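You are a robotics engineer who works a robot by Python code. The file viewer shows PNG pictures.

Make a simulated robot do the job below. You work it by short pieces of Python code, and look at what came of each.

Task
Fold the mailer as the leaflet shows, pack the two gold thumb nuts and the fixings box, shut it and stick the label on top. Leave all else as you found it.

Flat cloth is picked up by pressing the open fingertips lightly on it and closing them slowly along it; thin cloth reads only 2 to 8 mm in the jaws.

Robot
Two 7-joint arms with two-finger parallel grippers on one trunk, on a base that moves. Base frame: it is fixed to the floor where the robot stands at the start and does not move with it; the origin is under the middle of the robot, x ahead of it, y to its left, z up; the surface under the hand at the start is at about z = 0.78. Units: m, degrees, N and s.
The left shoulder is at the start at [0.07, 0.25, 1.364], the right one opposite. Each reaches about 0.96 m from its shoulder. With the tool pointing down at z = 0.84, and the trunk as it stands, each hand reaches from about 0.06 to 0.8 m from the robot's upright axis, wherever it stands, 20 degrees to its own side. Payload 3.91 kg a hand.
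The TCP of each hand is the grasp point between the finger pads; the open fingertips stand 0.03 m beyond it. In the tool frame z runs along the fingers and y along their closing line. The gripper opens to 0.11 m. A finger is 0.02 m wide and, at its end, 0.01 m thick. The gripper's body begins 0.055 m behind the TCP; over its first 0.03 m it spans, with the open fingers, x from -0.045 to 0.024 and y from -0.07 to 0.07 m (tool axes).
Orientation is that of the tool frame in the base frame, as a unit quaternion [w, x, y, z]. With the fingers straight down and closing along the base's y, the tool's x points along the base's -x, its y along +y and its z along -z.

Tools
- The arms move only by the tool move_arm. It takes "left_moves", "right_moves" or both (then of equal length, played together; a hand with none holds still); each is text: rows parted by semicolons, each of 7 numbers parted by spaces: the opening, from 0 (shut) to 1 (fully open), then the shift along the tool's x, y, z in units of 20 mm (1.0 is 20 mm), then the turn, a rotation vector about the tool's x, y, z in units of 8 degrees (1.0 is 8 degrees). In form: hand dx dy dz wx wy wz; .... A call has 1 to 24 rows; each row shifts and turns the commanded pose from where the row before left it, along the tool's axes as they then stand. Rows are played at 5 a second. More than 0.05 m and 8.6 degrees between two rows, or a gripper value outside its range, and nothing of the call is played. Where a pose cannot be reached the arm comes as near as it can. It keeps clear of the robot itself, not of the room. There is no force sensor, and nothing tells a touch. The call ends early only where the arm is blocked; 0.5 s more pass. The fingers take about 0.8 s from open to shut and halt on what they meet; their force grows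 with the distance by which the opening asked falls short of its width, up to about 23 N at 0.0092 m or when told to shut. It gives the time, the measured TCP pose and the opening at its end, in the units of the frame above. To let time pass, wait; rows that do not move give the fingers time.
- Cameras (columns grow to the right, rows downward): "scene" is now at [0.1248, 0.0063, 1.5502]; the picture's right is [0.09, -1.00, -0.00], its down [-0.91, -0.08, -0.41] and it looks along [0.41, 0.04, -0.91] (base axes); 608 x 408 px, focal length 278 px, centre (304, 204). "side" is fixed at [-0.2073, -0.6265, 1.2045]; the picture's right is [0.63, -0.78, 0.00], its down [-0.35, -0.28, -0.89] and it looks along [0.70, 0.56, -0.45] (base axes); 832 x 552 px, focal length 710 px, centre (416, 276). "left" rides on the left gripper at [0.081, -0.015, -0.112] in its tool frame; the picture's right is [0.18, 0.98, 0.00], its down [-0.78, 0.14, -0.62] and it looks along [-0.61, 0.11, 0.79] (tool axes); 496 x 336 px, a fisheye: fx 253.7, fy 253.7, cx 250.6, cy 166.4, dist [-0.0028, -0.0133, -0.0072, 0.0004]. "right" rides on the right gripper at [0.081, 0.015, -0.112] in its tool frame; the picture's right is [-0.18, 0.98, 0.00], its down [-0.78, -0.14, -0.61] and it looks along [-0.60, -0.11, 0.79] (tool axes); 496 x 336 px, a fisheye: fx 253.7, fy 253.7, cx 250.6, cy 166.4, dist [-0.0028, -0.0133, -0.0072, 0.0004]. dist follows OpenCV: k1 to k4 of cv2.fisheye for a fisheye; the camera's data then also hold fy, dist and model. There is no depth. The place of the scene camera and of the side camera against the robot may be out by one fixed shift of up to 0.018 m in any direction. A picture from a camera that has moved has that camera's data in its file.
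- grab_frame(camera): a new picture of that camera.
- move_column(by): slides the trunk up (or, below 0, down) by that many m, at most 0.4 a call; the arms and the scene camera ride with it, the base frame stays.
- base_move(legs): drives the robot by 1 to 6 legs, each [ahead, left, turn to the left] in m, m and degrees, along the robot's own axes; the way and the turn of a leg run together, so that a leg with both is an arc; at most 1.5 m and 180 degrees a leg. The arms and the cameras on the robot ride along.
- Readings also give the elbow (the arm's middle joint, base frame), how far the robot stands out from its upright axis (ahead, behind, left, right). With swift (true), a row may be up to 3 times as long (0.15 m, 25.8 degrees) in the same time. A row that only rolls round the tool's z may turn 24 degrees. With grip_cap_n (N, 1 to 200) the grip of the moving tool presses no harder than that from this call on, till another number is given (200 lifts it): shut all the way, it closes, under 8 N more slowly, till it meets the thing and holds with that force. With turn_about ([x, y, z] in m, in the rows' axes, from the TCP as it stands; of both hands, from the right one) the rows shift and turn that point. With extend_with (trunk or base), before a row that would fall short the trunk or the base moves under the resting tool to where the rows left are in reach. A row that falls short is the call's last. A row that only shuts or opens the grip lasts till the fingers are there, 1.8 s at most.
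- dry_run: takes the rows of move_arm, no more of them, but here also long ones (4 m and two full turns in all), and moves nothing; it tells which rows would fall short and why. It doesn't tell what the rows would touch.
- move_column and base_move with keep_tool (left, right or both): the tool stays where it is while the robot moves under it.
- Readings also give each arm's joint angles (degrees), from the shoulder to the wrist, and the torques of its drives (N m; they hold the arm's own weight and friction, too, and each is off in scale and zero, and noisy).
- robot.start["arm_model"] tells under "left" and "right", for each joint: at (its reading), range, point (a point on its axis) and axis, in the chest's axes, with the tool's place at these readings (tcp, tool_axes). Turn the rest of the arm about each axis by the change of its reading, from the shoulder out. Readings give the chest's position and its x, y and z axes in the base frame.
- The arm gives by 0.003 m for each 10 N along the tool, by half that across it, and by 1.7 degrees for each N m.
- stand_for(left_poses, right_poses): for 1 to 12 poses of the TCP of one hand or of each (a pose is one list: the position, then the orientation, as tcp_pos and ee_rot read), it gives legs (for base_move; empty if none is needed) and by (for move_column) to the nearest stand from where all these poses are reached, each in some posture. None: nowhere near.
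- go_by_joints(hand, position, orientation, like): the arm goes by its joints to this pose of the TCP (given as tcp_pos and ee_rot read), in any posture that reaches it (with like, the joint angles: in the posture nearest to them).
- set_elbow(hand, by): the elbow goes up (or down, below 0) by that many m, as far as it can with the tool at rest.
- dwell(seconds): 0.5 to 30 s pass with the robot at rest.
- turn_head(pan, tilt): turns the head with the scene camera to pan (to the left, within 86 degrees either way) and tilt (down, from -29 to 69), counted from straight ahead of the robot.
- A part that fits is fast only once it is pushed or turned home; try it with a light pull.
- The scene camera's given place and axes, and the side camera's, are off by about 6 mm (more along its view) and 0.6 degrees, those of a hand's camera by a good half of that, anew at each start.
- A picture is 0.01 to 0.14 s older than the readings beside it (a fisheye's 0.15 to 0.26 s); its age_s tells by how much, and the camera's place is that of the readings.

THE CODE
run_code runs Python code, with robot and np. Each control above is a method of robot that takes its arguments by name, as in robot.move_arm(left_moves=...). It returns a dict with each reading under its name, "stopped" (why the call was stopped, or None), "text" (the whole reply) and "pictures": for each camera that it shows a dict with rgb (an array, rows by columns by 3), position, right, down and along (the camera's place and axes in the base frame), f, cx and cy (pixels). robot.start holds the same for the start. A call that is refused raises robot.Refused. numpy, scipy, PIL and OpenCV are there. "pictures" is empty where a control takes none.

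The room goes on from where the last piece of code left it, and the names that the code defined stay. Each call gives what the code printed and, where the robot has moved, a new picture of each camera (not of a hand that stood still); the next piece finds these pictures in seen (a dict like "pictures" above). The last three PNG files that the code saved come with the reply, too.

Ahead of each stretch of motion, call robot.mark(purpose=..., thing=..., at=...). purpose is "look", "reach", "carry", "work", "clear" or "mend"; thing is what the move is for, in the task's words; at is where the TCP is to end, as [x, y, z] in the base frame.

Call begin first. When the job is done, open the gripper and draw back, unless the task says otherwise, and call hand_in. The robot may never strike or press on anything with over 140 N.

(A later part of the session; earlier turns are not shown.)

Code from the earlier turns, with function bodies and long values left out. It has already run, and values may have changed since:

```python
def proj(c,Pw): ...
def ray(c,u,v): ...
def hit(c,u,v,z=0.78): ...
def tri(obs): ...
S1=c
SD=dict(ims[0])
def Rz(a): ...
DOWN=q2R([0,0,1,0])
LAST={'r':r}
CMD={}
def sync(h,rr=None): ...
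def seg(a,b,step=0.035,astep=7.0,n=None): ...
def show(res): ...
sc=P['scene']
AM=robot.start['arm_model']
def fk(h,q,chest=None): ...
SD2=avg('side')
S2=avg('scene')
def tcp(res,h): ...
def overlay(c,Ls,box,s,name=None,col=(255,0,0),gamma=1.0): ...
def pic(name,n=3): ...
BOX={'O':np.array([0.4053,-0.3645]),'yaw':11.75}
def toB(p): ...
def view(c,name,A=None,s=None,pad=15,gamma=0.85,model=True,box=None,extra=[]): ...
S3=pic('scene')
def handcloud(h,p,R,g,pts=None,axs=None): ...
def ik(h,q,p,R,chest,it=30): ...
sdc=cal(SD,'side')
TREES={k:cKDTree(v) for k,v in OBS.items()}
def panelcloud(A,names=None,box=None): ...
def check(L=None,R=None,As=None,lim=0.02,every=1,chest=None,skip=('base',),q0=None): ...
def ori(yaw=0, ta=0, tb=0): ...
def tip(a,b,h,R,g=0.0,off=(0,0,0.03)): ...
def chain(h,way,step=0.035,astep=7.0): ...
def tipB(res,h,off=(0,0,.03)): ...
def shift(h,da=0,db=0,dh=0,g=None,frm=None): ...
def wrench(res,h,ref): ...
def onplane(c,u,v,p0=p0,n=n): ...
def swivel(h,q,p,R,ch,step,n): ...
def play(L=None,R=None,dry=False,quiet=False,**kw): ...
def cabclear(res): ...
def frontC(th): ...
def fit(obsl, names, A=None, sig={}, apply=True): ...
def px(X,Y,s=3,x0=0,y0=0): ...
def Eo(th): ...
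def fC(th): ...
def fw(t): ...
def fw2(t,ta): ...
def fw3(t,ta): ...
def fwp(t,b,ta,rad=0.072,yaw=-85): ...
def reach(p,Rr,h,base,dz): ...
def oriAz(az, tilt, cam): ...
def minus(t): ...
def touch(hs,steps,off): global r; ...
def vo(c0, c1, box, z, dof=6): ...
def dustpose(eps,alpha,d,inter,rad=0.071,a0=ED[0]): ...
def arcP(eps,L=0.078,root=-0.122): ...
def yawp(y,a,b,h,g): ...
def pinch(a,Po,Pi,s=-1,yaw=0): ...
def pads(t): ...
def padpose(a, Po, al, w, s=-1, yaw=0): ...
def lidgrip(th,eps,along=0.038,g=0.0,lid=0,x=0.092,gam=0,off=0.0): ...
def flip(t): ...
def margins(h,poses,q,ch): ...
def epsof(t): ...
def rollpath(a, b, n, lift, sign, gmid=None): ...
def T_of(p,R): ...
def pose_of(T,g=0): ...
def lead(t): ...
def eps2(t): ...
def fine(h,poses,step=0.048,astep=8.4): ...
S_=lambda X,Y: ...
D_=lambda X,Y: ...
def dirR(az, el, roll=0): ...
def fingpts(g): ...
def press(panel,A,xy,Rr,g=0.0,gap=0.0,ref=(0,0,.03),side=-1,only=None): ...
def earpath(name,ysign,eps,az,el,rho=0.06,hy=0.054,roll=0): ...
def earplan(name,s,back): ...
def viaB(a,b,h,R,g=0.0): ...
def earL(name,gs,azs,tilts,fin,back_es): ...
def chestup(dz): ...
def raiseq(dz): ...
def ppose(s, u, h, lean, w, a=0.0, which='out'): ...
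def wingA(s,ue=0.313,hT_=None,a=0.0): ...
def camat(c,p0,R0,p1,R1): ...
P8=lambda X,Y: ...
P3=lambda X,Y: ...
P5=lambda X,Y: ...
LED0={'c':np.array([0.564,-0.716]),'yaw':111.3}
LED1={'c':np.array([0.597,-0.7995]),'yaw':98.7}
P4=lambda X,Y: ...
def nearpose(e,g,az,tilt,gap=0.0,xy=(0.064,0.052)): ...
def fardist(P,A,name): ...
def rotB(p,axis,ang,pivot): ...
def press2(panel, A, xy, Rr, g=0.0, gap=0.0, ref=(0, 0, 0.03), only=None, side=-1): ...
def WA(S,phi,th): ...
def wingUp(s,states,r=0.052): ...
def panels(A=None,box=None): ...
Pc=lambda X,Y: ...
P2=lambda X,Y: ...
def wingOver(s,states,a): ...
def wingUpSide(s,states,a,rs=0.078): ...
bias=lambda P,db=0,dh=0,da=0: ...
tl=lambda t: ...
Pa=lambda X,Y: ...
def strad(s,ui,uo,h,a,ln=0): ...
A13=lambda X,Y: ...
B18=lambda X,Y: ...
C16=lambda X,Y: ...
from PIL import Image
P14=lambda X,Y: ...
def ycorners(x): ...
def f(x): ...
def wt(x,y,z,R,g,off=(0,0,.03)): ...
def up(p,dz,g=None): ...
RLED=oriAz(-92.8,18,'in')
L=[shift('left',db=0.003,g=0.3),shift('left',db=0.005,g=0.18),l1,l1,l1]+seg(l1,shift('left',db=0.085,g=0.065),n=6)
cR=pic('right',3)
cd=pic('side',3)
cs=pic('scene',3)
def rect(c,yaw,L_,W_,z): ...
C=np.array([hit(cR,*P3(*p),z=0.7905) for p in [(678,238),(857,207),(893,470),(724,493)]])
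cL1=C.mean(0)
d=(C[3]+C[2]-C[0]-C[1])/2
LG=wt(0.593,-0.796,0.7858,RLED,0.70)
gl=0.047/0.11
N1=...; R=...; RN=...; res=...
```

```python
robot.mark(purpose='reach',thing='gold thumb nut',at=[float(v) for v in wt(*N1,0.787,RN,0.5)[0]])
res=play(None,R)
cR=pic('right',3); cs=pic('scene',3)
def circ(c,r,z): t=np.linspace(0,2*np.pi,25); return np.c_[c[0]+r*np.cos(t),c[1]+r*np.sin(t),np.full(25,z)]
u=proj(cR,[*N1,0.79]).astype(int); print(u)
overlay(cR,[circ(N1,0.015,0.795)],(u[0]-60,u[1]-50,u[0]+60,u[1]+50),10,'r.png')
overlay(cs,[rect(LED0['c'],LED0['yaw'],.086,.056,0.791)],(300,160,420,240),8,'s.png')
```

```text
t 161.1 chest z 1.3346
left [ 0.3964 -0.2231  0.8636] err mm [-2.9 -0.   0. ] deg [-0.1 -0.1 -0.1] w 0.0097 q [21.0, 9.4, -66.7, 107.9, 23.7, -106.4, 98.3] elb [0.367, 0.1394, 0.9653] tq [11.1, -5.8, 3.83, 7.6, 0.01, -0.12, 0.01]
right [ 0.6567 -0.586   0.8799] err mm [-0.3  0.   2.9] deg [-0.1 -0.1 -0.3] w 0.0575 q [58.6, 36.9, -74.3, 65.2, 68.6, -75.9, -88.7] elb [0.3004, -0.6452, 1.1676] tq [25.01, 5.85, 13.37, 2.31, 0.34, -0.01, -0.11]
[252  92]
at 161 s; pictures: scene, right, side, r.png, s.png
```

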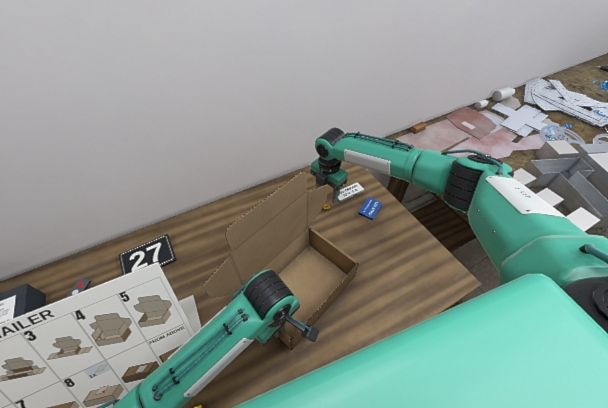

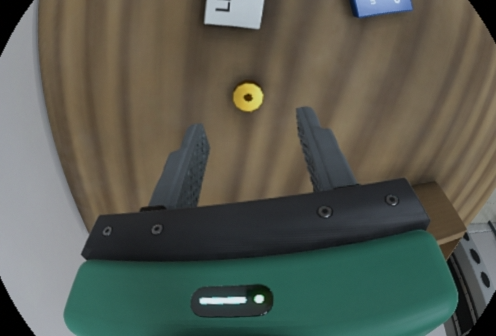

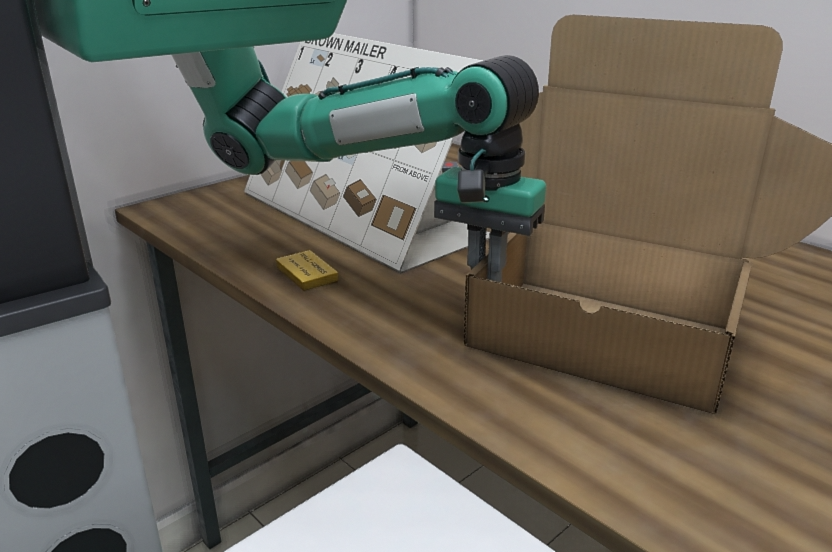

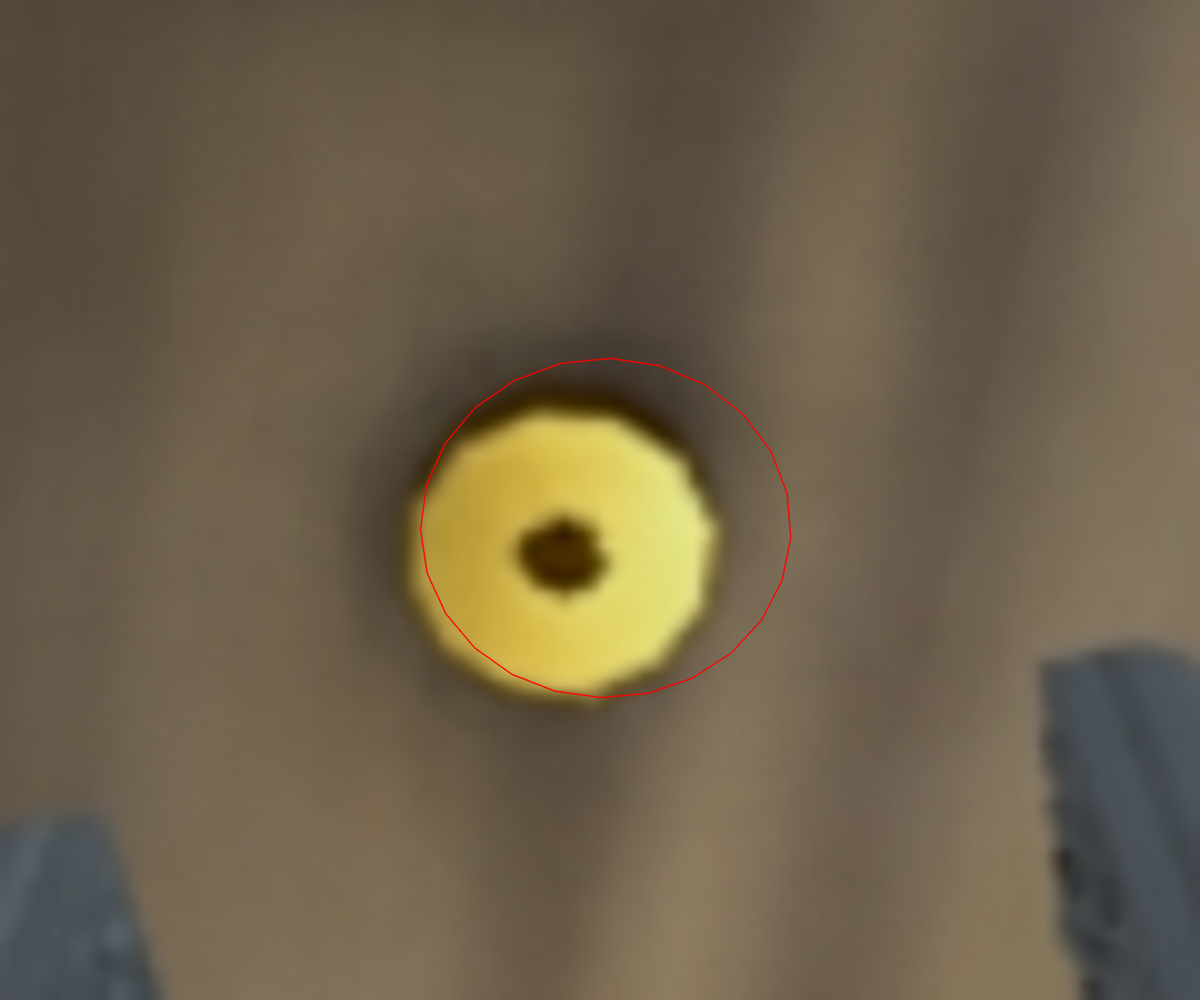

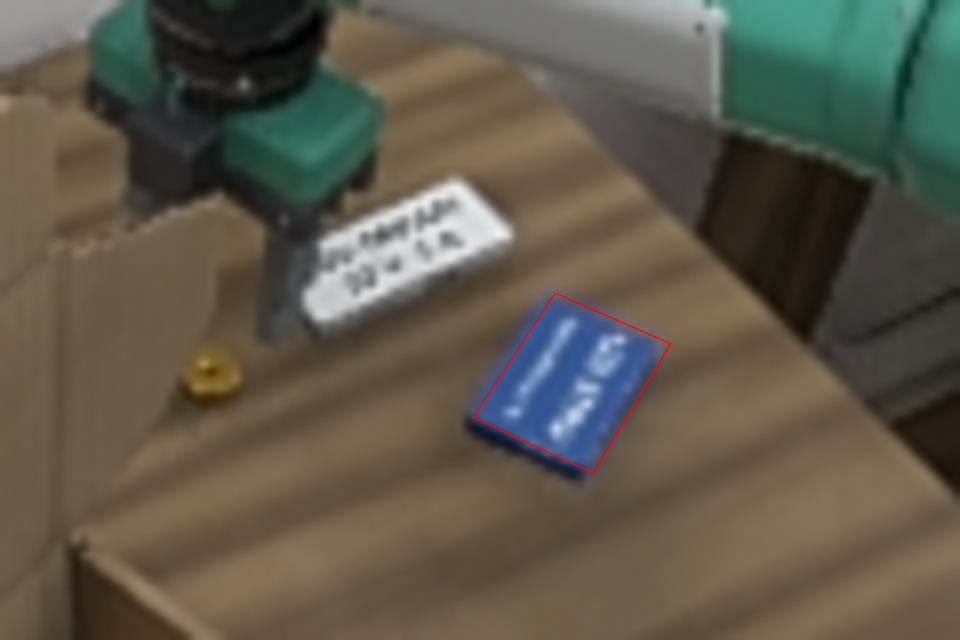

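```python
u1=px(562,555,10,192,42)
print(hit(cR,*u1,z=0.795),hit(cR,*u1,z=0.79),tri([(cR,*u1),(cs,*px(211,369,8,300,160))]))
N1=hit(cR,*u1,z=0.794)[:2]
NG=wt(*N1,0.7845,RN,0.42)
robot.mark(purpose='reach',thing='gold thumb nut',at=[float(v) for v in NG[0]])
R=chain('right',[up(NG,0.025,0.46),NG],step=0.02)+[up(NG,0,0.017/0.11)]
res=play(None,R)
gN=0.017/0.11
NP=tip(-0.003,-0.068,0.0045,RN,gN)
way=[up(up(NG,0.05),0,gN),tip(0.06,-0.29,0.095,RN,gN),tip(-0.003,-0.24,0.12,RN,gN),tip(-0.012,-0.17,0.125,RN,gN),tip(-0.005,-0.085,0.115,RN,gN),tip(-0.003,-0.068,0.08,RN,gN),up(NP,0.015),NP]
R=chain('right',way,step=0.04)
print(len(R),toB(np.r_[N1,0.79]))
q=check(None,R,As={'dz':-1.5},lim=0.03,skip=('base','sL','tL','iL','eFL','eBL'))
```

```text
[ 0.66046725 -0.58388143  0.795     ] [ 0.66050401 -0.58182397  0.79      ] (array([ 0.65921279, -0.58613451,  0.79832108]), [0.0014762694007982758, 0.0014762694007983183])
t 163.1 chest z 1.3346
left [ 0.3964 -0.2232  0.8636] err mm [-2.9 -0.1  0. ] deg [-0.1 -0.1 -0. ] w 0.0097 q [21.0, 9.4, -66.6, 107.9, 23.7, -106.4, 98.3] elb [0.367, 0.1394, 0.9653] tq [11.23, -4.97, 3.75, 7.8, 0.02, -0.04, 0.01]
right [ 0.6608 -0.5846  0.8138] err mm [ 0.3 -1.1 -0.7] deg [-0.3  0.1 -0.2] w 0.025 q [55.2, 31.5, -74.6, 54.9, 67.1, -70.3, -92.7] elb [0.3122, -0.6141, 1.1395] tq [26.1, 5.5, 11.02, 1.67, 0.51, -0.2, -0.27]
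17 [ 0.1410289  -0.27625448  0.0064    ]
left q [  21.   10.  -66.  107.   24. -106.   98.] elbow [0.368 0.136 0.968]
right q [ 44.  42. -81. 102.  52. -75. -55.] elbow [ 0.224 -0.657  1.113]
right arm - dR 26mm@0; right body - dR 11mm@6; right body - lid 18mm@12; right body - tuck 19mm@12; right arm - tuck 8mm@13; right arm - lid 11mm@15; right body - F 16mm@16; right body - B 27mm@16
at 163 s; pictures: scene, right, side
```

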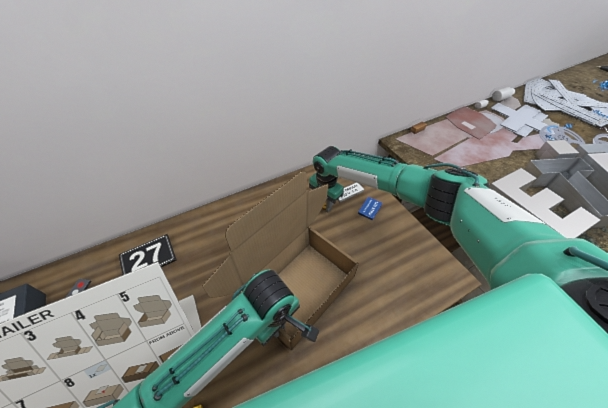

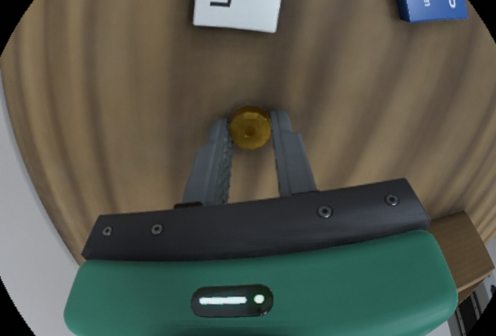

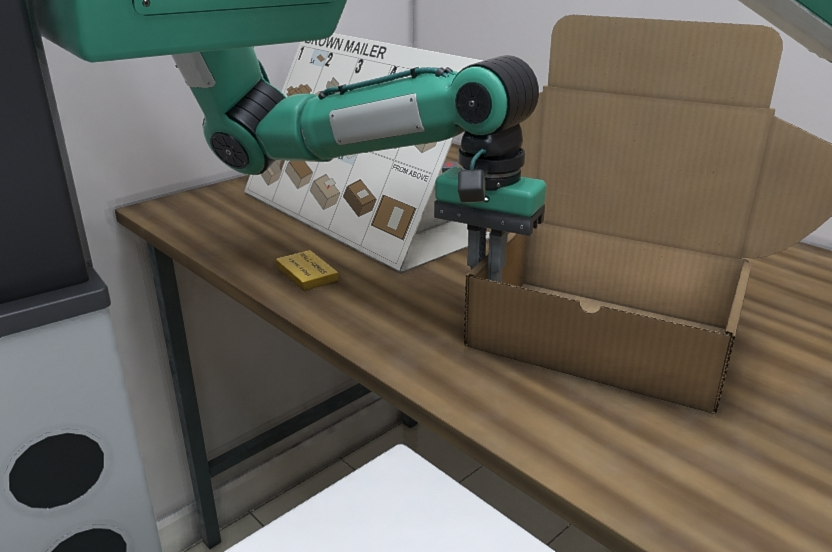

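```python
NP=tip(-0.006,-0.068,0.0042,RN,gN)
way=[up(NG,0.04,gN),tip(0.09,-0.29,0.08,RN,gN),tip(0.02,-0.275,0.11,RN,gN),tip(-0.025,-0.21,0.125,RN,gN),tip(-0.028,-0.11,0.12,RN,gN),tip(-0.02,-0.072,0.09,RN,gN),tip(-0.008,-0.068,0.04,RN,gN),up(NP,0.012),NP]
R=chain('right',way,step=0.045)
q=check(None,R,As={'dz':-1.5},lim=0.03,skip=('base','sL','tL','iL','eFL','eBL'))
robot.mark(purpose='carry',thing='gold thumb nut into the mailer',at=[float(v) for v in NP[0]])
res=play(None,R+[up(NP,0,0.37)])
```

```text
left q [  21.   10.  -66.  107.   24. -106.   98.] elbow [0.368 0.136 0.968]
right q [ 43.  43. -81. 102.  52. -75. -55.] elbow [ 0.221 -0.658  1.113]
right body - dR 12mm@5; right arm - tuck 14mm@13; right arm - lid 14mm@14; right body - lid 27mm@14; right body - F 13mm@15
t 166.9 chest z 1.3348
left [ 0.3963 -0.2232  0.8635] err mm [-3.  -0.1 -0.1] deg [-0.1 -0.1 -0. ] w 0.0097 q [21.1, 9.4, -66.6, 107.9, 23.7, -106.4, 98.2] elb [0.367, 0.1394, 0.9653] tq [11.48, -5.41, 3.72, 7.75, 0.01, -0.08, 0.01]
right [ 0.475  -0.4104  0.8149] err mm [ 0.1 -1.7 -2.9] deg [-0.3  0.2 -0.2] w 0.041 q [43.9, 43.0, -81.7, 102.5, 51.5, -75.1, -53.8] elb [0.2234, -0.6575, 1.1146] tq [16.86, 8.07, 11.4, 4.64, 0.47, -0.16, -0.14]
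at 167 s; pictures: scene, right, side
```

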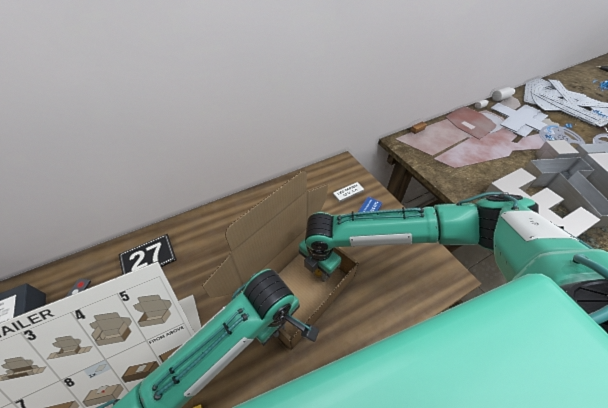

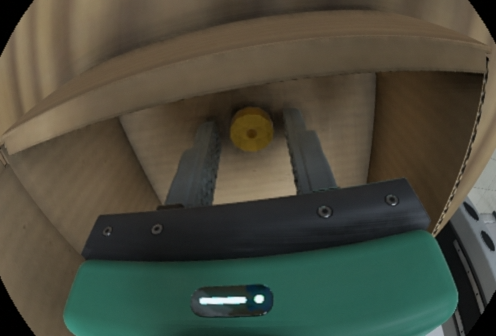

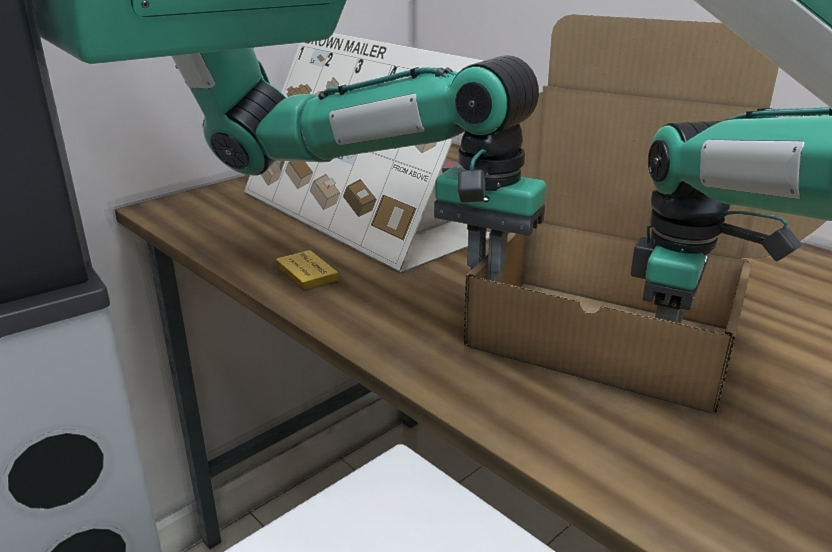

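```python
cd=pic('side',3)
ims=[Image.fromarray(c['rgb'].astype(np.uint8)) for c in (SD,SD2,sdc,cd)]
M=Image.new('RGB',(832*2,552*2))
for i,im in enumerate(ims): M.paste(im,((i%2)*832,(i//2)*552))
M.save('m.png')
ims=[Image.fromarray(c['rgb'].astype(np.uint8)) for c in (S1,S2,S3,sc)]
M=Image.new('RGB',(608*2,408*2))
for i,im in enumerate(ims): M.paste(im,((i%2)*608,(i//2)*408))
M.resize((1824,1224),Image.LANCZOS).save('m2.png')
print(robot.start['text'][:1500])
```

```text
time: 0.0
left_tcp_pos: [0.4425, 0.2361, 0.9609]
left_ee_rot: [0.0, -0.001, 1.0, 0.0]
left_grip_width: 0.1101
left_joint angles: [10.1, 27.2, -23.1, 119.0, 31.9, -114.3, 35.3]
left_joint torques: [11.56, 5.9, 4.49, 6.64, 0.06, -0.11, 0.01]
left_elbow: [0.1511, 0.4249, 1.0157]
right_tcp_pos: [0.6384, -0.1936, 0.9311]
right_ee_rot: [0.0, 0.0, 1.0, 0.0]
right_grip_width: 0.1101
right_joint angles: [44.2, 25.7, -51.3, 79.7, 47.6, -94.1, 38.0]
right_joint torques: [23.14, 3.74, 11.11, 5.03, 0.48, -0.05, -0.11]
right_elbow: [0.3344, -0.4048, 1.1119]
trunk travel left (down, up): [-0.799, 0.141]
robot x, y, heading: [0.002, 0.001, -0.0]
stands out: [0.694, 0.29, 0.505, 0.497]
chest position: [0.0041, 0.0002, 1.3645]
chest axes: [[1.0, 0.0, -0.0034], [0.0, 1.0, -0.0001], [0.0034, 0.0001, 1.0]]
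head pan, tilt: [5.1, 65.5]
at 167 s; pictures: m.png, m2.png
```

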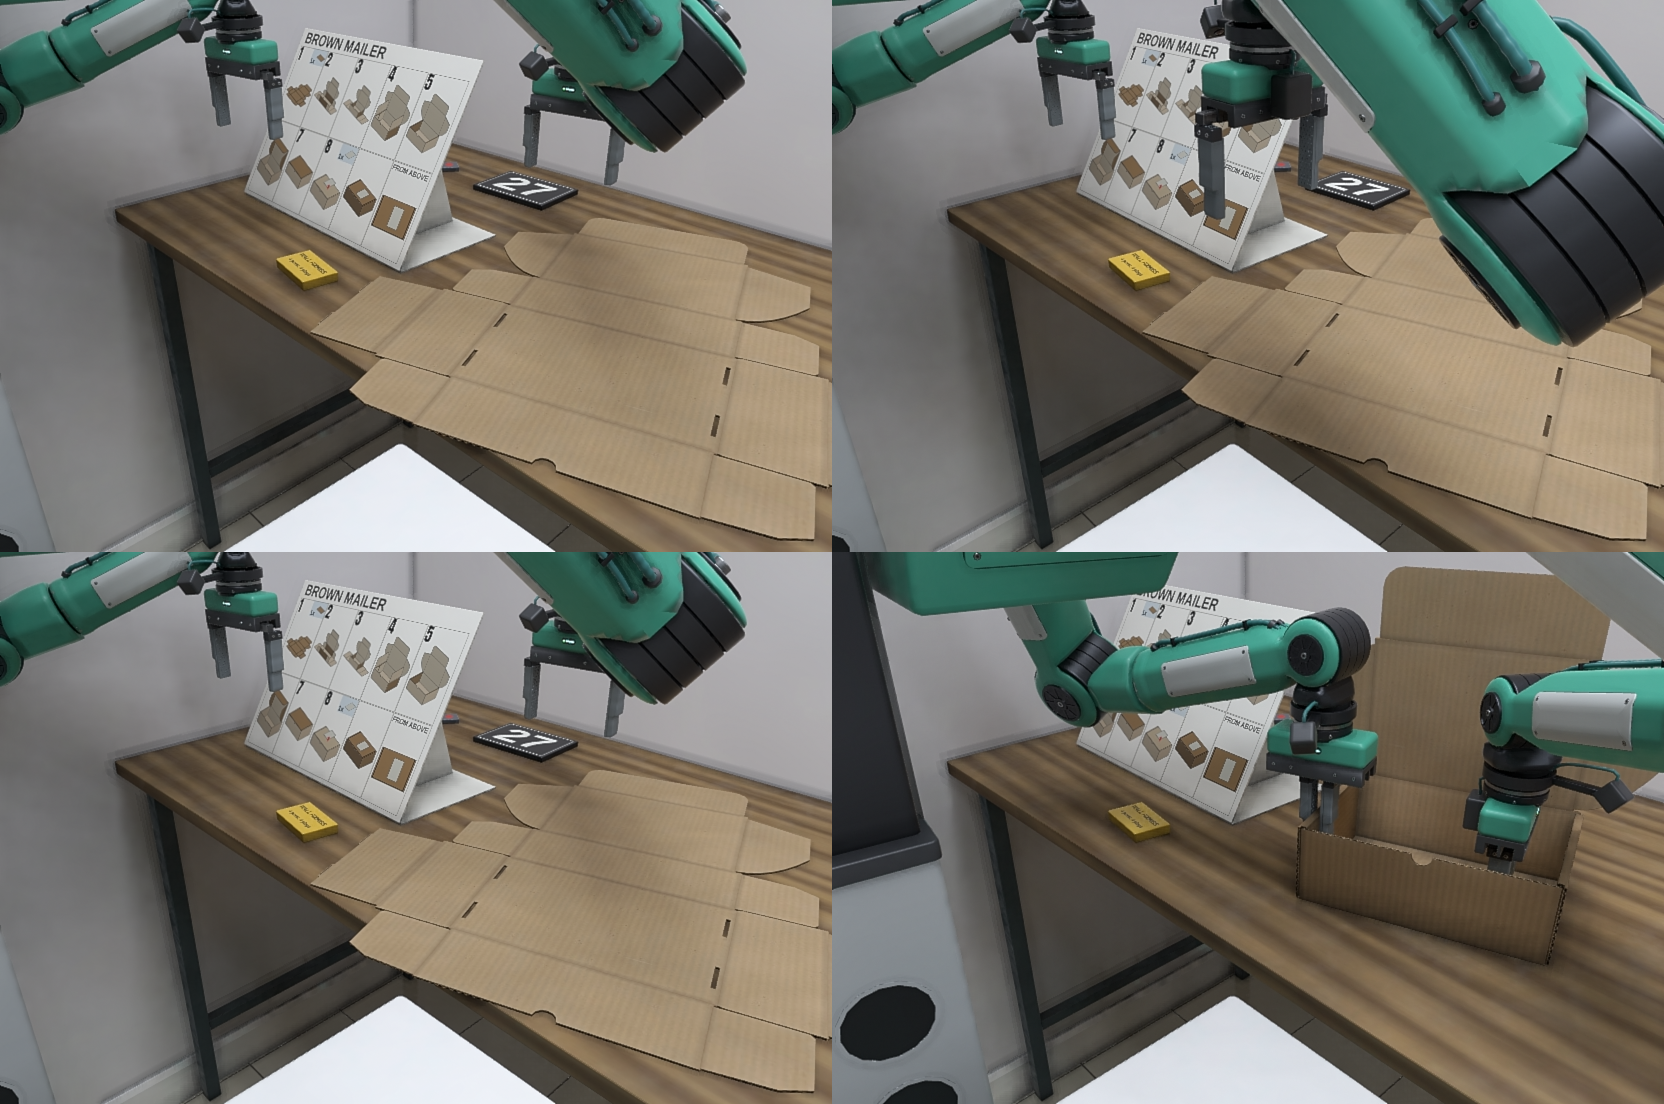

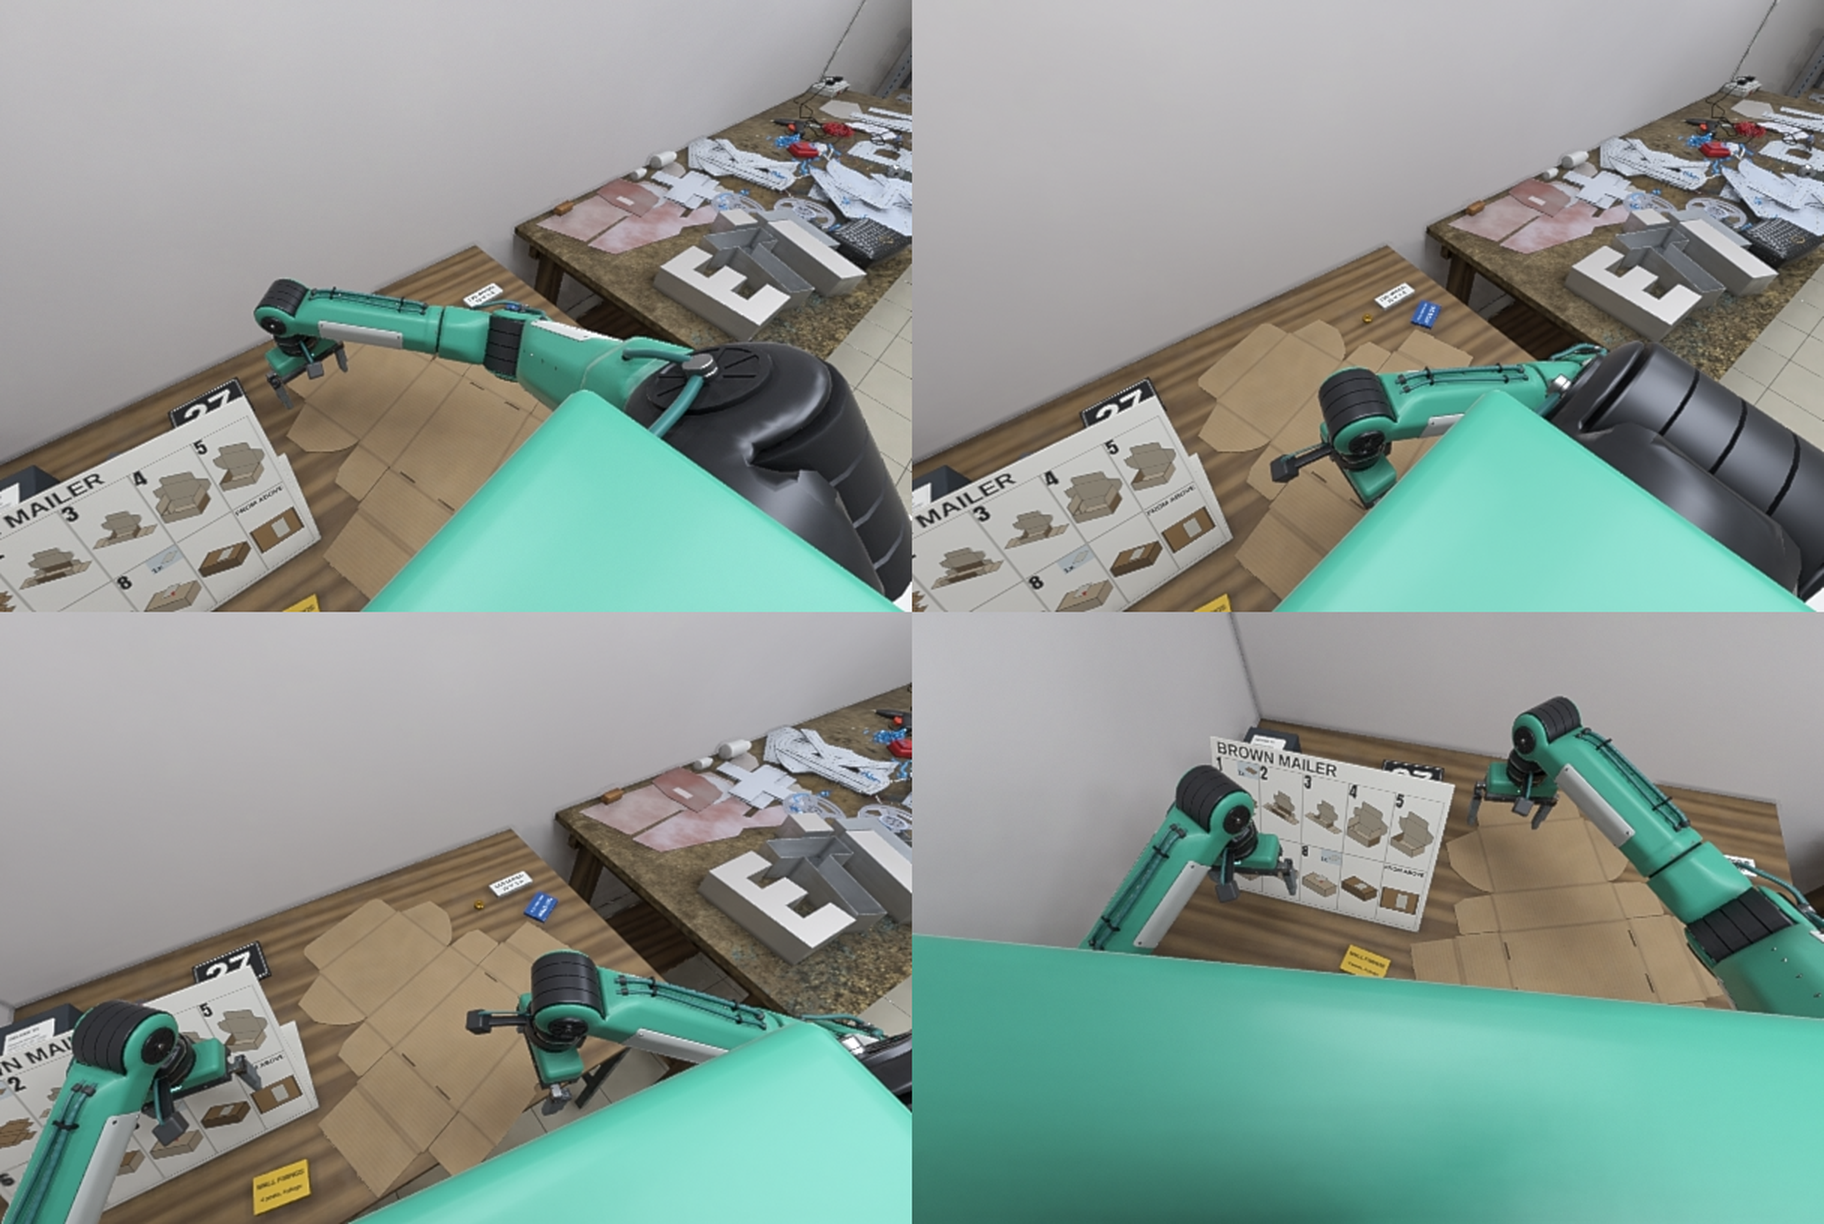

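```python
def line2(c,u,v):
    d=ray(c,u,v); return np.array(c['position'][:2]),d[:2]/np.linalg.norm(d[:2])
def isect(l1,l2):
    t=np.linalg.solve(np.c_[l1[1],-l2[1]],l2[0]-l1[0]); return l1[0]+t[0]*l1[1]
print('corner',isect(line2(SD,413,20),line2(sc,(1240-912)/1.5,(650-612)/1.5)))
overlay(SD,[],(100,380,420,552),4,'a.png',gamma=0.6)
overlay(sc,[],(150,0,300,110),9,'b.png',gamma=1.0)
# column edge in the robot frame
def inrob(l,pos,hd): Rr=Rz(-hd).as_matrix()[:2,:2]; return Rr@(l[0]-pos),Rr@l[1]
print('column edge',isect(inrob(line2(SD,54,548),np.array([0.002,0.001]),0),inrob(line2(cd,159,548),np.array([0.0781,-0.0927]),-14.7)))
print(inrob(line2(SD,54,548),np.array([0.002,0.001]),0),inrob(line2(cd,159,548),np.array([0.0781,-0.0927]),-14.7),inrob(line2(cd,109,300),np.array([0.0781,-0.0927]),-14.7))
print('table FL corner',hit(SD,116,210,0.78),'left edge',hit(SD,240,178,0.78))
```

```text
corner [1.02056777 0.37139064]
column edge [-0.07564701 -0.15978601]
(array([-0.2093, -0.6275]), array([0.27475993, 0.96151286])) (array([-0.1464661 , -0.57829444]), array([0.16684589, 0.98598299])) (array([-0.1464661 , -0.57829444]), array([0.17430922, 0.98469097]))
table FL corner [0.3325609  0.44032559 0.78      ] left edge [0.56357319 0.41149201 0.78      ]
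at 167 s; pictures: a.png, b.png
```

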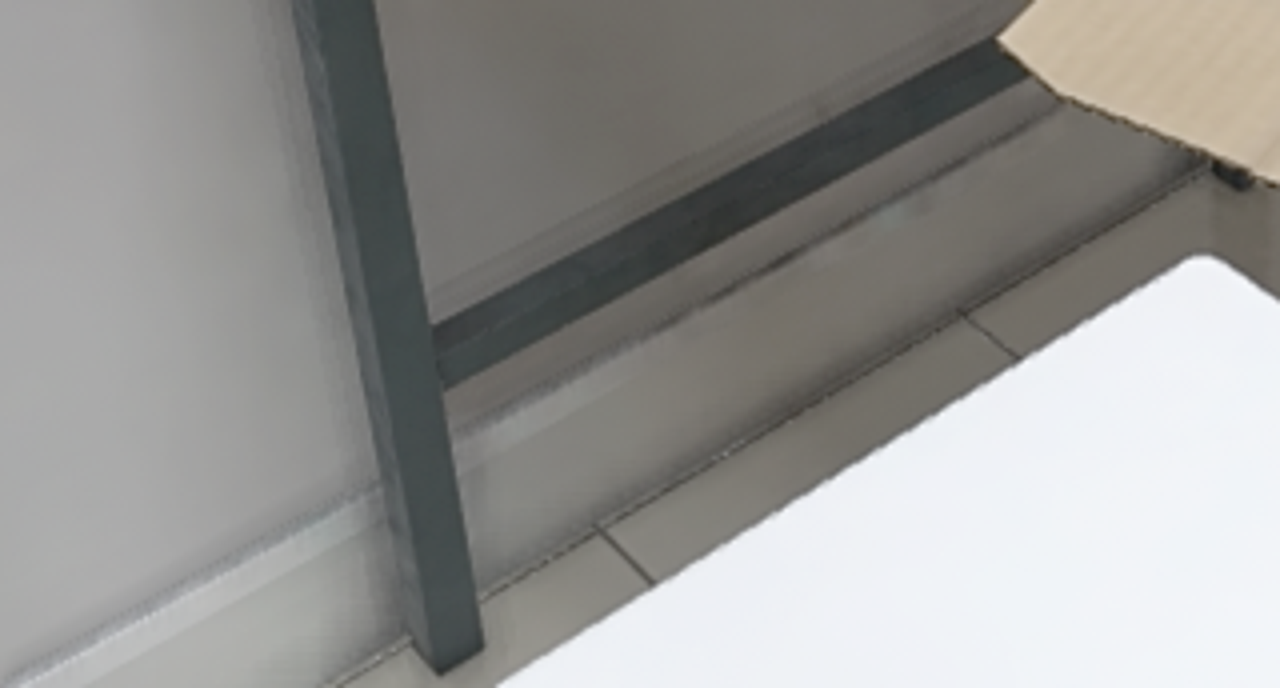

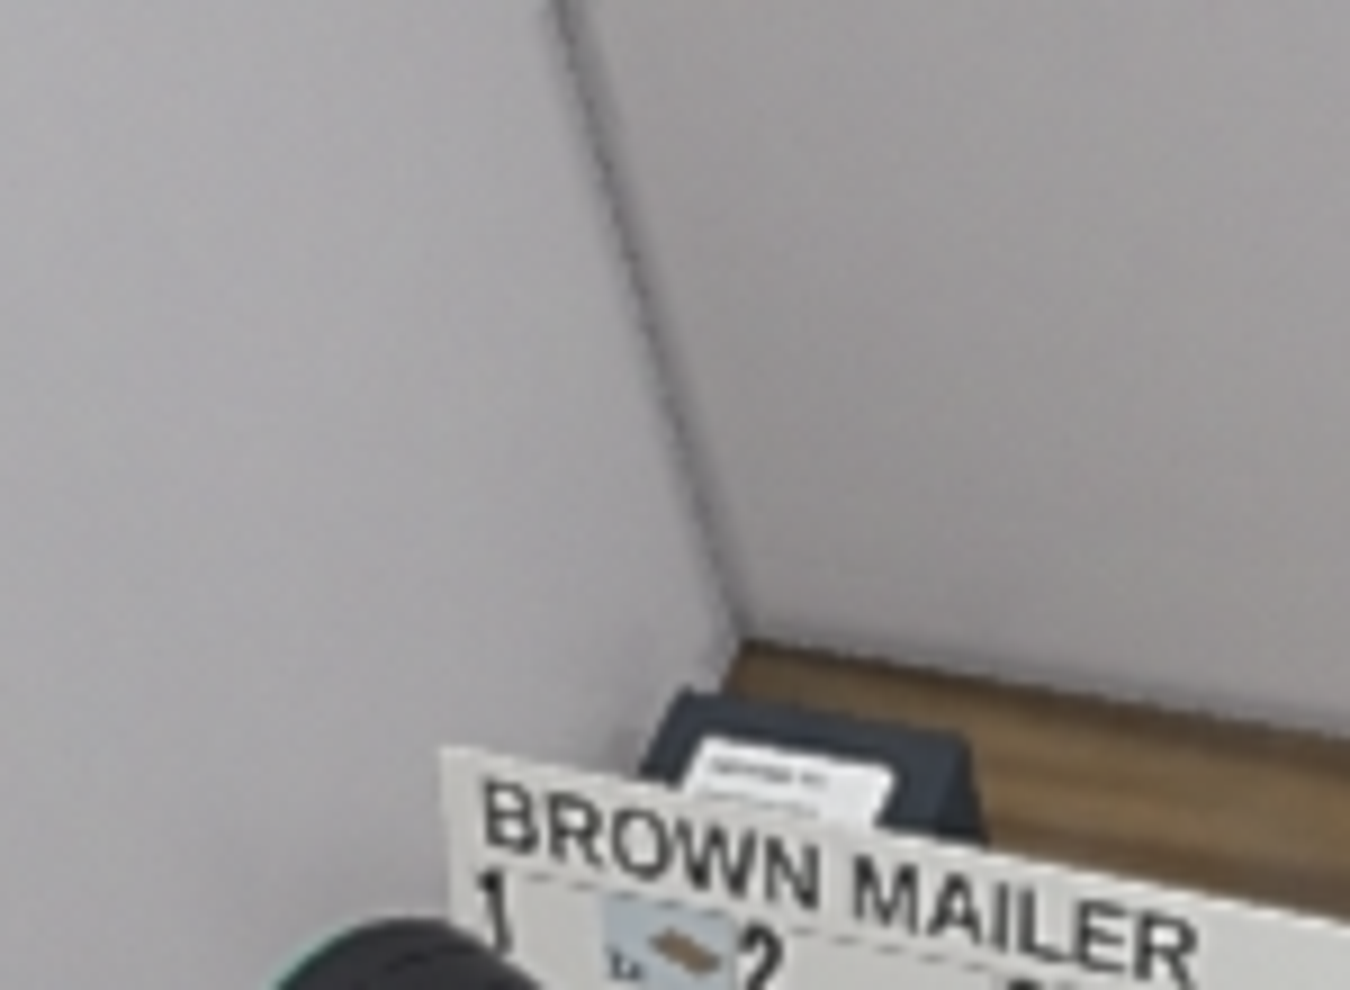

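```python
print('skirting',hit(SD,*px(335,685,4,100,380),z=0).round(3),hit(SD,*px(1205,172,4,100,380),z=0).round(3),hit(SD,*px(725,457,4,100,380),z=0).round(3),'leg',hit(SD,*px(440,672,4,100,380),z=0).round(3))
def stance(x,y,hd,z): return (np.array([x+0.003,y-0.003,z]),Rz(hd).as_matrix())
def walld(X): return ((0.505-0.133*X[:,0]-X[:,1])*0.991).min()
def family(h,p,R,ch,q,n=14,stp=5):
    out=[]; rg=np.array(AM[h]['range'])
    q,e,pts,axs=ik(h,q,p,R,ch,it=80)
    if e>1e-3: return out
    for sg in (1,-1):
        qq=q.copy(); prev=None
        for k in range(n):
            t,ax,pts,axs=fk(h,qq,ch); J=np.concatenate([np.cross(axs,t-pts).T,0.3*axs.T]); v=np.linalg.svd(J)[2][-1]
            if prev is None: v=v*sg*np.sign(v[2])
            elif v@prev<0: v=-v
            prev=v
            if k or sg==1: out.append((qq.copy(),pts,axs))
            q2=qq+v*stp*2
            if (q2<rg[:,0]).any() or (q2>rg[:,1]).any(): break
            qq,e,_,_=ik(h,q2,p,R,ch)
            if e>1e-3: break
    return sorted(out,key=lambda o:o[0][2])
N2=np.array([0.915,0.295]); RN2=Rz(-7.6)*DOWN
G2=wt(*N2,0.785,RN2,0.45)
for st in [(0.11,0.03,-40,1.335),(0.12,0.03,-40,1.38),(0.13,0.0,-45,1.38),(0.13,0.05,-35,1.38),(0.13,0.0,-30,1.36),(0.13,-0.04,-35,1.36)]:
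    ch=stance(*st); print(st)
    for qq,pts,axs in family('left',G2[0],G2[1],ch,[50,50,-60,50,40,-70,0])[::3]:
        cl=handcloud('left',*G2,pts,axs)
        print('   ',qq.round(0),pts[3].round(2),'leaf',round(TREES['leaflet'].query(cl['arm'])[0].min(),3),'wall',round(walld(cl['arm']),3))
```

```text
skirting [0.333 0.446 0.   ] [0.956 0.362 0.   ] [0.577 0.412 0.   ] leg [0.373 0.409 0.   ]
(0.11, 0.03, -40, 1.335)
    [  79.   66. -141.   60.  128.  -38.    9.] [0.68 0.35 1.29] leaf 0.123 wall -0.025
    [  67.   70. -119.   60.  114.  -43.   14.] [0.67 0.37 1.27] leaf 0.108 wall -0.048
    [ 53.  72. -96.  60. 103. -48.  16.] [0.65 0.39 1.25] leaf 0.094 wall -0.06
    [ 37.  71. -73.  60.  94. -54.  17.] [0.64 0.4  1.22] leaf 0.078 wall -0.063
    [ 23.  69. -49.  60.  84. -60.  17.] [0.62 0.41 1.19] leaf 0.059 wall -0.059
    [ 12.  63. -26.  60.  72. -67.  15.] [0.6  0.41 1.15] leaf 0.031 wall -0.063
    [  8.  54.  -5.  60.  56. -76.  10.] [0.57 0.39 1.1 ] leaf 0.002 wall -0.052
    [  9.  43.  14.  60.  39. -85.   3.] [0.55 0.35 1.05] leaf 0.002 wall -0.008
    [ 14.  33.  30.  60.  20. -90.  -7.] [0.54 0.29 1.02] leaf 0.001 wall 0.026
(0.12, 0.03, -40, 1.38)
    [  71.   62. -140.   55.  136.  -34.    4.] [0.7  0.33 1.3 ] leaf 0.134 wall -0.006
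    [  61.   66. -119.   55.  119.  -39.   10.] [0.68 0.35 1.29] leaf 0.12 wall -0.031
    [ 48.  68. -96.  55. 106. -44.  14.] [0.66 0.37 1.27] leaf 0.105 wall -0.045
    [ 34.  67. -73.  55.  95. -50.  15.] [0.64 0.39 1.24] leaf 0.089 wall -0.05
    [ 22.  64. -50.  55.  83. -56.  15.] [0.62 0.39 1.21] leaf 0.068 wall -0.044
    [ 12.  59. -27.  55.  70. -64.  13.] [0.6  0.39 1.17] leaf 0.039 wall -0.05
    [  8.  50.  -5.  55.  54. -72.   8.] [0.57 0.37 1.13] leaf 0.006 wall -0.036
    [  9.  40.  14.  55.  36. -80.   0.] [0.56 0.33 1.09] leaf 0.002 wall 0.008
    [ 14.  31.  32.  55.  17. -85. -10.] [0.55 0.28 1.06] leaf 0.002 wall 0.025
(0.13, 0.0, -45, 1.38)
    [  69.   70. -142.   58.  142.  -31.   -3.] [0.71 0.3  1.31] leaf 0.145 wall 0.019
    [  57.   74. -121.   58.  127.  -35.    4.] [0.7  0.32 1.3 ] leaf 0.133 wall -0.004
    [ 42.  75. -99.  58. 116. -38.   8.] [0.68 0.34 1.29] leaf 0.122 wall -0.019
    [ 26.  75. -75.  58. 107. -43.  10.] [0.67 0.36 1.27] leaf 0.111 wall -0.028
    [ 11.  73. -52.  58.  97. -47.  12.] [0.65 0.37 1.25] leaf 0.095 wall -0.033
    [ -1.  68. -29.  58.  85. -54.  12.] [0.63 0.38 1.22] leaf 0.073 wall -0.028
    [ -7.  60.  -7.  58.  70. -63.  10.] [0.6  0.37 1.18] leaf 0.038 wall -0.033
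    [ -6.  50.  12.  58.  53. -73.   4.] [0.57 0.35 1.13] leaf 0.004 wall -0.014
    [ -1.  40.  29.  58.  35. -81.  -4.] [0.55 0.3  1.08] leaf 0.002 wall 0.029
(0.13, 0.05, -35, 1.38)
    [  74.   55. -141.   56.  131.  -35.   10.] [0.7  0.35 1.3 ] leaf 0.133 wall -0.028
    [  65.   59. -121.   56.  114.  -41.   16.] [0.68 0.38 1.28] leaf 0.118 wall -0.056
    [ 53.  62. -98.  56. 100. -47.  19.] [0.66 0.4  1.25] leaf 0.102 wall -0.07
    [ 41.  61. -75.  56.  87. -54.  19.] [0.64 0.41 1.22] leaf 0.083 wall -0.071
    [ 29.  58. -51.  56.  75. -61.  18.] [0.62 0.42 1.19] leaf 0.06 wall -0.07
    [ 20.  52. -29.  56.  61. -69.  15.] [0.59 0.41 1.15] leaf 0.028 wall -0.07
    [ 16.  44.  -7.  56.  45. -76.   9.] [0.57 0.38 1.11] leaf 0.002 wall -0.044
    [ 16.  34.  12.  56.  28. -83.   0.] [0.55 0.33 1.07] leaf 0.001 wall 0.011
    [ 21.  24.  30.  56.   9. -86. -10.] [0.55 0.27 1.05] leaf 0.002 wall 0.024
(0.13, 0.0, -30, 1.36)
    [  76.   53. -142.   53.  133.  -38.    5.] [0.68 0.33 1.29] leaf 0.121 wall -0.01
    [  68.   57. -121.   53.  115.  -44.   11.] [0.66 0.36 1.27] leaf 0.104 wall -0.035
    [ 57.  60. -99.  53. 100. -50.  13.] [0.64 0.38 1.24] leaf 0.085 wall -0.045
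    [ 45.  59. -76.  53.  87. -57.  14.] [0.62 0.39 1.21] leaf 0.064 wall -0.043
    [ 34.  56. -52.  53.  74. -64.  13.] [0.6  0.39 1.17] leaf 0.038 wall -0.045
    [ 25.  51. -30.  53.  60. -71.   9.] [0.58 0.38 1.13] leaf 0.008 wall -0.041
    [ 21.  43.  -8.  53.  44. -79.   3.] [0.56 0.35 1.09] leaf 0.002 wall -0.011
    [ 22.  33.  11.  53.  25. -84.  -5.] [0.55 0.3  1.06] leaf 0.002 wall 0.028
    [ 25.  24.  29.  53.   6. -87. -15.] [0.55 0.25 1.04] leaf 0.001 wall 0.021
(0.13, -0.04, -35, 1.36)
    [  74.   62. -141.   54.  136.  -37.   -2.] [0.68 0.3  1.29] leaf 0.125 wall 0.017
    [  64.   66. -120.   54.  120.  -42.    4.] [0.66 0.33 1.27] leaf 0.11 wall -0.005
    [ 51.  68. -97.  54. 107. -47.   7.] [0.64 0.35 1.25] leaf 0.093 wall -0.016
    [ 37.  68. -74.  54.  95. -53.   9.] [0.63 0.36 1.23] leaf 0.075 wall -0.017
    [ 25.  65. -50.  54.  84. -59.   9.] [0.61 0.36 1.2 ] leaf 0.052 wall -0.012
    [ 15.  59. -27.  54.  70. -66.   7.] [0.59 0.36 1.16] leaf 0.022 wall -0.018
    [ 11.  51.  -6.  54.  54. -74.   2.] [0.56 0.34 1.12] leaf 0.002 wall -0.001
    [ 12.  42.  14.  54.  36. -82.  -5.] [0.55 0.3  1.08] leaf 0.002 wall 0.028
    [ 17.  33.  31.  54.  17. -86. -15.] [0.55 0.24 1.05] leaf 0.0 wall 0.021
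at 167 s; pictures: none, as the robot has not moved
```

```python
for st in [(0.12,-0.10,-32,1.335),(0.11,-0.09,-40,1.335),(0.10,-0.09,-45,1.335),(0.12,-0.10,-45,1.38)]:
    ch=stance(*st); print(st)
    for nm,G in (('grasp',G2),('hover',up(G2,0.14))):
      for qq,pts,axs in family('left',G[0],G[1],ch,[50,50,-60,50,40,-70,0])[::4]:
        cl=handcloud('left',*G,pts,axs)
        print('   ',nm,qq.round(0),pts[3].round(2),'leaf',round(TREES['leaflet'].query(cl['arm'])[0].min(),3),'wall',round(walld(cl['arm']),3))
```

```text
(0.12, -0.1, -32, 1.335)
    grasp [  75.   62. -142.   47.  142.  -42.  -11.] [0.66 0.27 1.27] leaf 0.108 wall 0.024
    grasp [  62.   66. -113.   47.  120.  -48.   -4.] [0.63 0.3  1.24] leaf 0.087 wall 0.029
    grasp [ 46.  67. -82.  47. 102. -55.  -1.] [0.61 0.31 1.21] leaf 0.063 wall 0.031
    grasp [ 30.  64. -50.  47.  85. -62.  -0.] [0.59 0.32 1.18] leaf 0.035 wall 0.032
    grasp [ 20.  57. -20.  47.  64. -72.  -3.] [0.57 0.3  1.13] leaf 0.003 wall 0.03
    grasp [ 18.  46.   8.  47.  40. -81. -10.] [0.55 0.26 1.08] leaf 0.002 wall 0.024
    grasp [ 23.  35.  32.  47.  14. -86. -21.] [0.56 0.2  1.05] leaf 0.001 wall 0.018
    hover [ 103.   76. -143.   65.  113.  -56.    5.] [0.61 0.34 1.34] leaf 0.173 wall -0.009
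    hover [  81.   80. -112.   65.  102.  -62.    7.] [0.59 0.36 1.31] leaf 0.157 wall -0.017
    hover [ 57.  80. -81.  65.  95. -67.   8.] [0.58 0.37 1.29] leaf 0.143 wall -0.017
    hover [ 34.  78. -50.  65.  87. -72.   8.] [0.57 0.37 1.26] leaf 0.126 wall -0.011
    hover [ 16.  71. -19.  65.  75. -80.   6.] [0.56 0.36 1.21] leaf 0.094 wall -0.017
    hover [ 12.  58.   7.  65.  53. -94.  -0.] [0.55 0.33 1.13] leaf 0.04 wall 0.011
    hover [  19.   44.   26.   65.   27. -104.  -12.] [0.55 0.25 1.07] leaf 0.002 wall 0.023
(0.11, -0.09, -40, 1.335)
    grasp [  73.   70. -143.   49.  147.  -40.  -14.] [0.67 0.25 1.28] leaf 0.117 wall 0.021
    grasp [  57.   74. -114.   49.  127.  -45.   -7.] [0.65 0.28 1.26] leaf 0.1 wall 0.027
    grasp [ 37.  75. -83.  49. 113. -50.  -3.] [0.63 0.3  1.24] leaf 0.082 wall 0.03
    grasp [ 18.  73. -51.  49.  98. -56.  -1.] [0.61 0.31 1.21] leaf 0.061 wall 0.032
    grasp [  5.  66. -20.  49.  80. -64.  -1.] [0.58 0.31 1.17] leaf 0.028 wall 0.031
    grasp [  3.  55.   7.  49.  57. -75.  -6.] [0.56 0.29 1.11] leaf 0.003 wall 0.028
    grasp [  9.  44.  31.  49.  30. -84. -15.] [0.55 0.23 1.06] leaf 0.001 wall 0.021
    hover [ 111.   89. -144.   67.  105.  -60.    6.] [0.6  0.35 1.33] leaf 0.163 wall -0.009
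    hover [  83.   90. -116.   67.  104.  -60.    6.] [0.6  0.35 1.32] leaf 0.162 wall -0.01
    hover [ 55.  90. -88.  67. 104. -60.   6.] [0.6  0.35 1.32] leaf 0.161 wall -0.01
    hover [ 27.  90. -59.  67. 104. -61.   6.] [0.59 0.35 1.32] leaf 0.161 wall -0.01
    hover [ -1.  89. -31.  67. 103. -61.   6.] [0.59 0.35 1.32] leaf 0.16 wall -0.01
    hover [-25.  86.  -2.  67.  98. -64.   7.] [0.59 0.36 1.3 ] leaf 0.15 wall -0.011
    hover [-16.  71.  15.  67.  74. -81.   5.] [0.56 0.36 1.21] leaf 0.092 wall -0.01
(0.1, -0.09, -45, 1.335)
    grasp [  67.   75. -142.   47.  154.  -40.  -19.] [0.67 0.23 1.28] leaf 0.119 wall 0.018
    grasp [  50.   78. -112.   47.  136.  -43.  -13.] [0.65 0.26 1.26] leaf 0.106 wall 0.023
    grasp [ 29.  78. -81.  47. 123. -47.  -8.] [0.64 0.27 1.25] leaf 0.092 wall 0.026
    grasp [  9.  76. -50.  47. 109. -52.  -5.] [0.62 0.29 1.23] leaf 0.075 wall 0.028
    grasp [ -5.  70. -19.  47.  91. -59.  -4.] [0.6  0.3  1.19] leaf 0.047 wall 0.029
    grasp [ -7.  60.   9.  47.  67. -70.  -6.] [0.57 0.29 1.14] leaf 0.005 wall 0.027
    grasp [ -0.  49.  32.  47.  40. -81. -14.] [0.56 0.24 1.08] leaf 0.001 wall 0.022
    hover [ 121.  100. -145.   65.   96.  -66.    4.] [0.58 0.34 1.29] leaf 0.144 wall 0.005
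    hover [  90.   95. -124.   65.  105.  -60.    3.] [0.59 0.34 1.32] leaf 0.162 wall 0.006
    hover [ 60.  94. -98.  65. 110. -57.   2.] [0.6  0.33 1.34] leaf 0.17 wall 0.009
    hover [ 30.  95. -72.  65. 115. -55.   1.] [0.61 0.32 1.35] leaf 0.176 wall 0.013
    hover [ -0.  96. -47.  65. 121. -52.  -1.] [0.62 0.31 1.37] leaf 0.184 wall 0.021
    hover [-30. 102. -31.  65. 138. -46.  -8.] [0.64 0.28 1.39] leaf 0.198 wall 0.026
(0.12, -0.1, -45, 1.38)
    grasp [  52.   72. -130.   42.  159.  -38.  -24.] [0.68 0.22 1.28] leaf 0.129 wall 0.016
    grasp [  36.   74. -100.   42.  139.  -41.  -16.] [0.67 0.24 1.27] leaf 0.116 wall 0.02
    grasp [ 18.  74. -70.  42. 122. -45. -11.] [0.65 0.26 1.26] leaf 0.101 wall 0.024
    grasp [  2.  70. -39.  42. 104. -51.  -8.] [0.62 0.28 1.23] leaf 0.08 wall 0.026
    grasp [ -6.  63.  -9.  42.  81. -60.  -7.] [0.6  0.28 1.19] leaf 0.048 wall 0.026
    grasp [ -5.  52.  18.  42.  56. -70. -12.] [0.57 0.25 1.14] leaf 0.01 wall 0.023
    hover [ 100.   95. -141.   65.  109.  -53.    1.] [0.62 0.32 1.36] leaf 0.181 wall 0.013
    hover [  70.   93. -116.   65.  114.  -51.   -0.] [0.62 0.32 1.37] leaf 0.188 wall 0.017
    hover [ 41.  93. -89.  65. 118. -49.  -1.] [0.63 0.31 1.38] leaf 0.191 wall 0.021
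    hover [ 11.  93. -62.  65. 121. -48.  -2.] [0.63 0.3  1.39] leaf 0.194 wall 0.025
    hover [-19.  95. -37.  65. 127. -45.  -4.] [0.64 0.29 1.4 ] leaf 0.2 wall 0.029
    hover [-54. 107. -24.  65. 162. -37. -22.] [0.69 0.23 1.43] leaf 0.213 wall 0.017
at 167 s; pictures: none, as the robot has not moved
```

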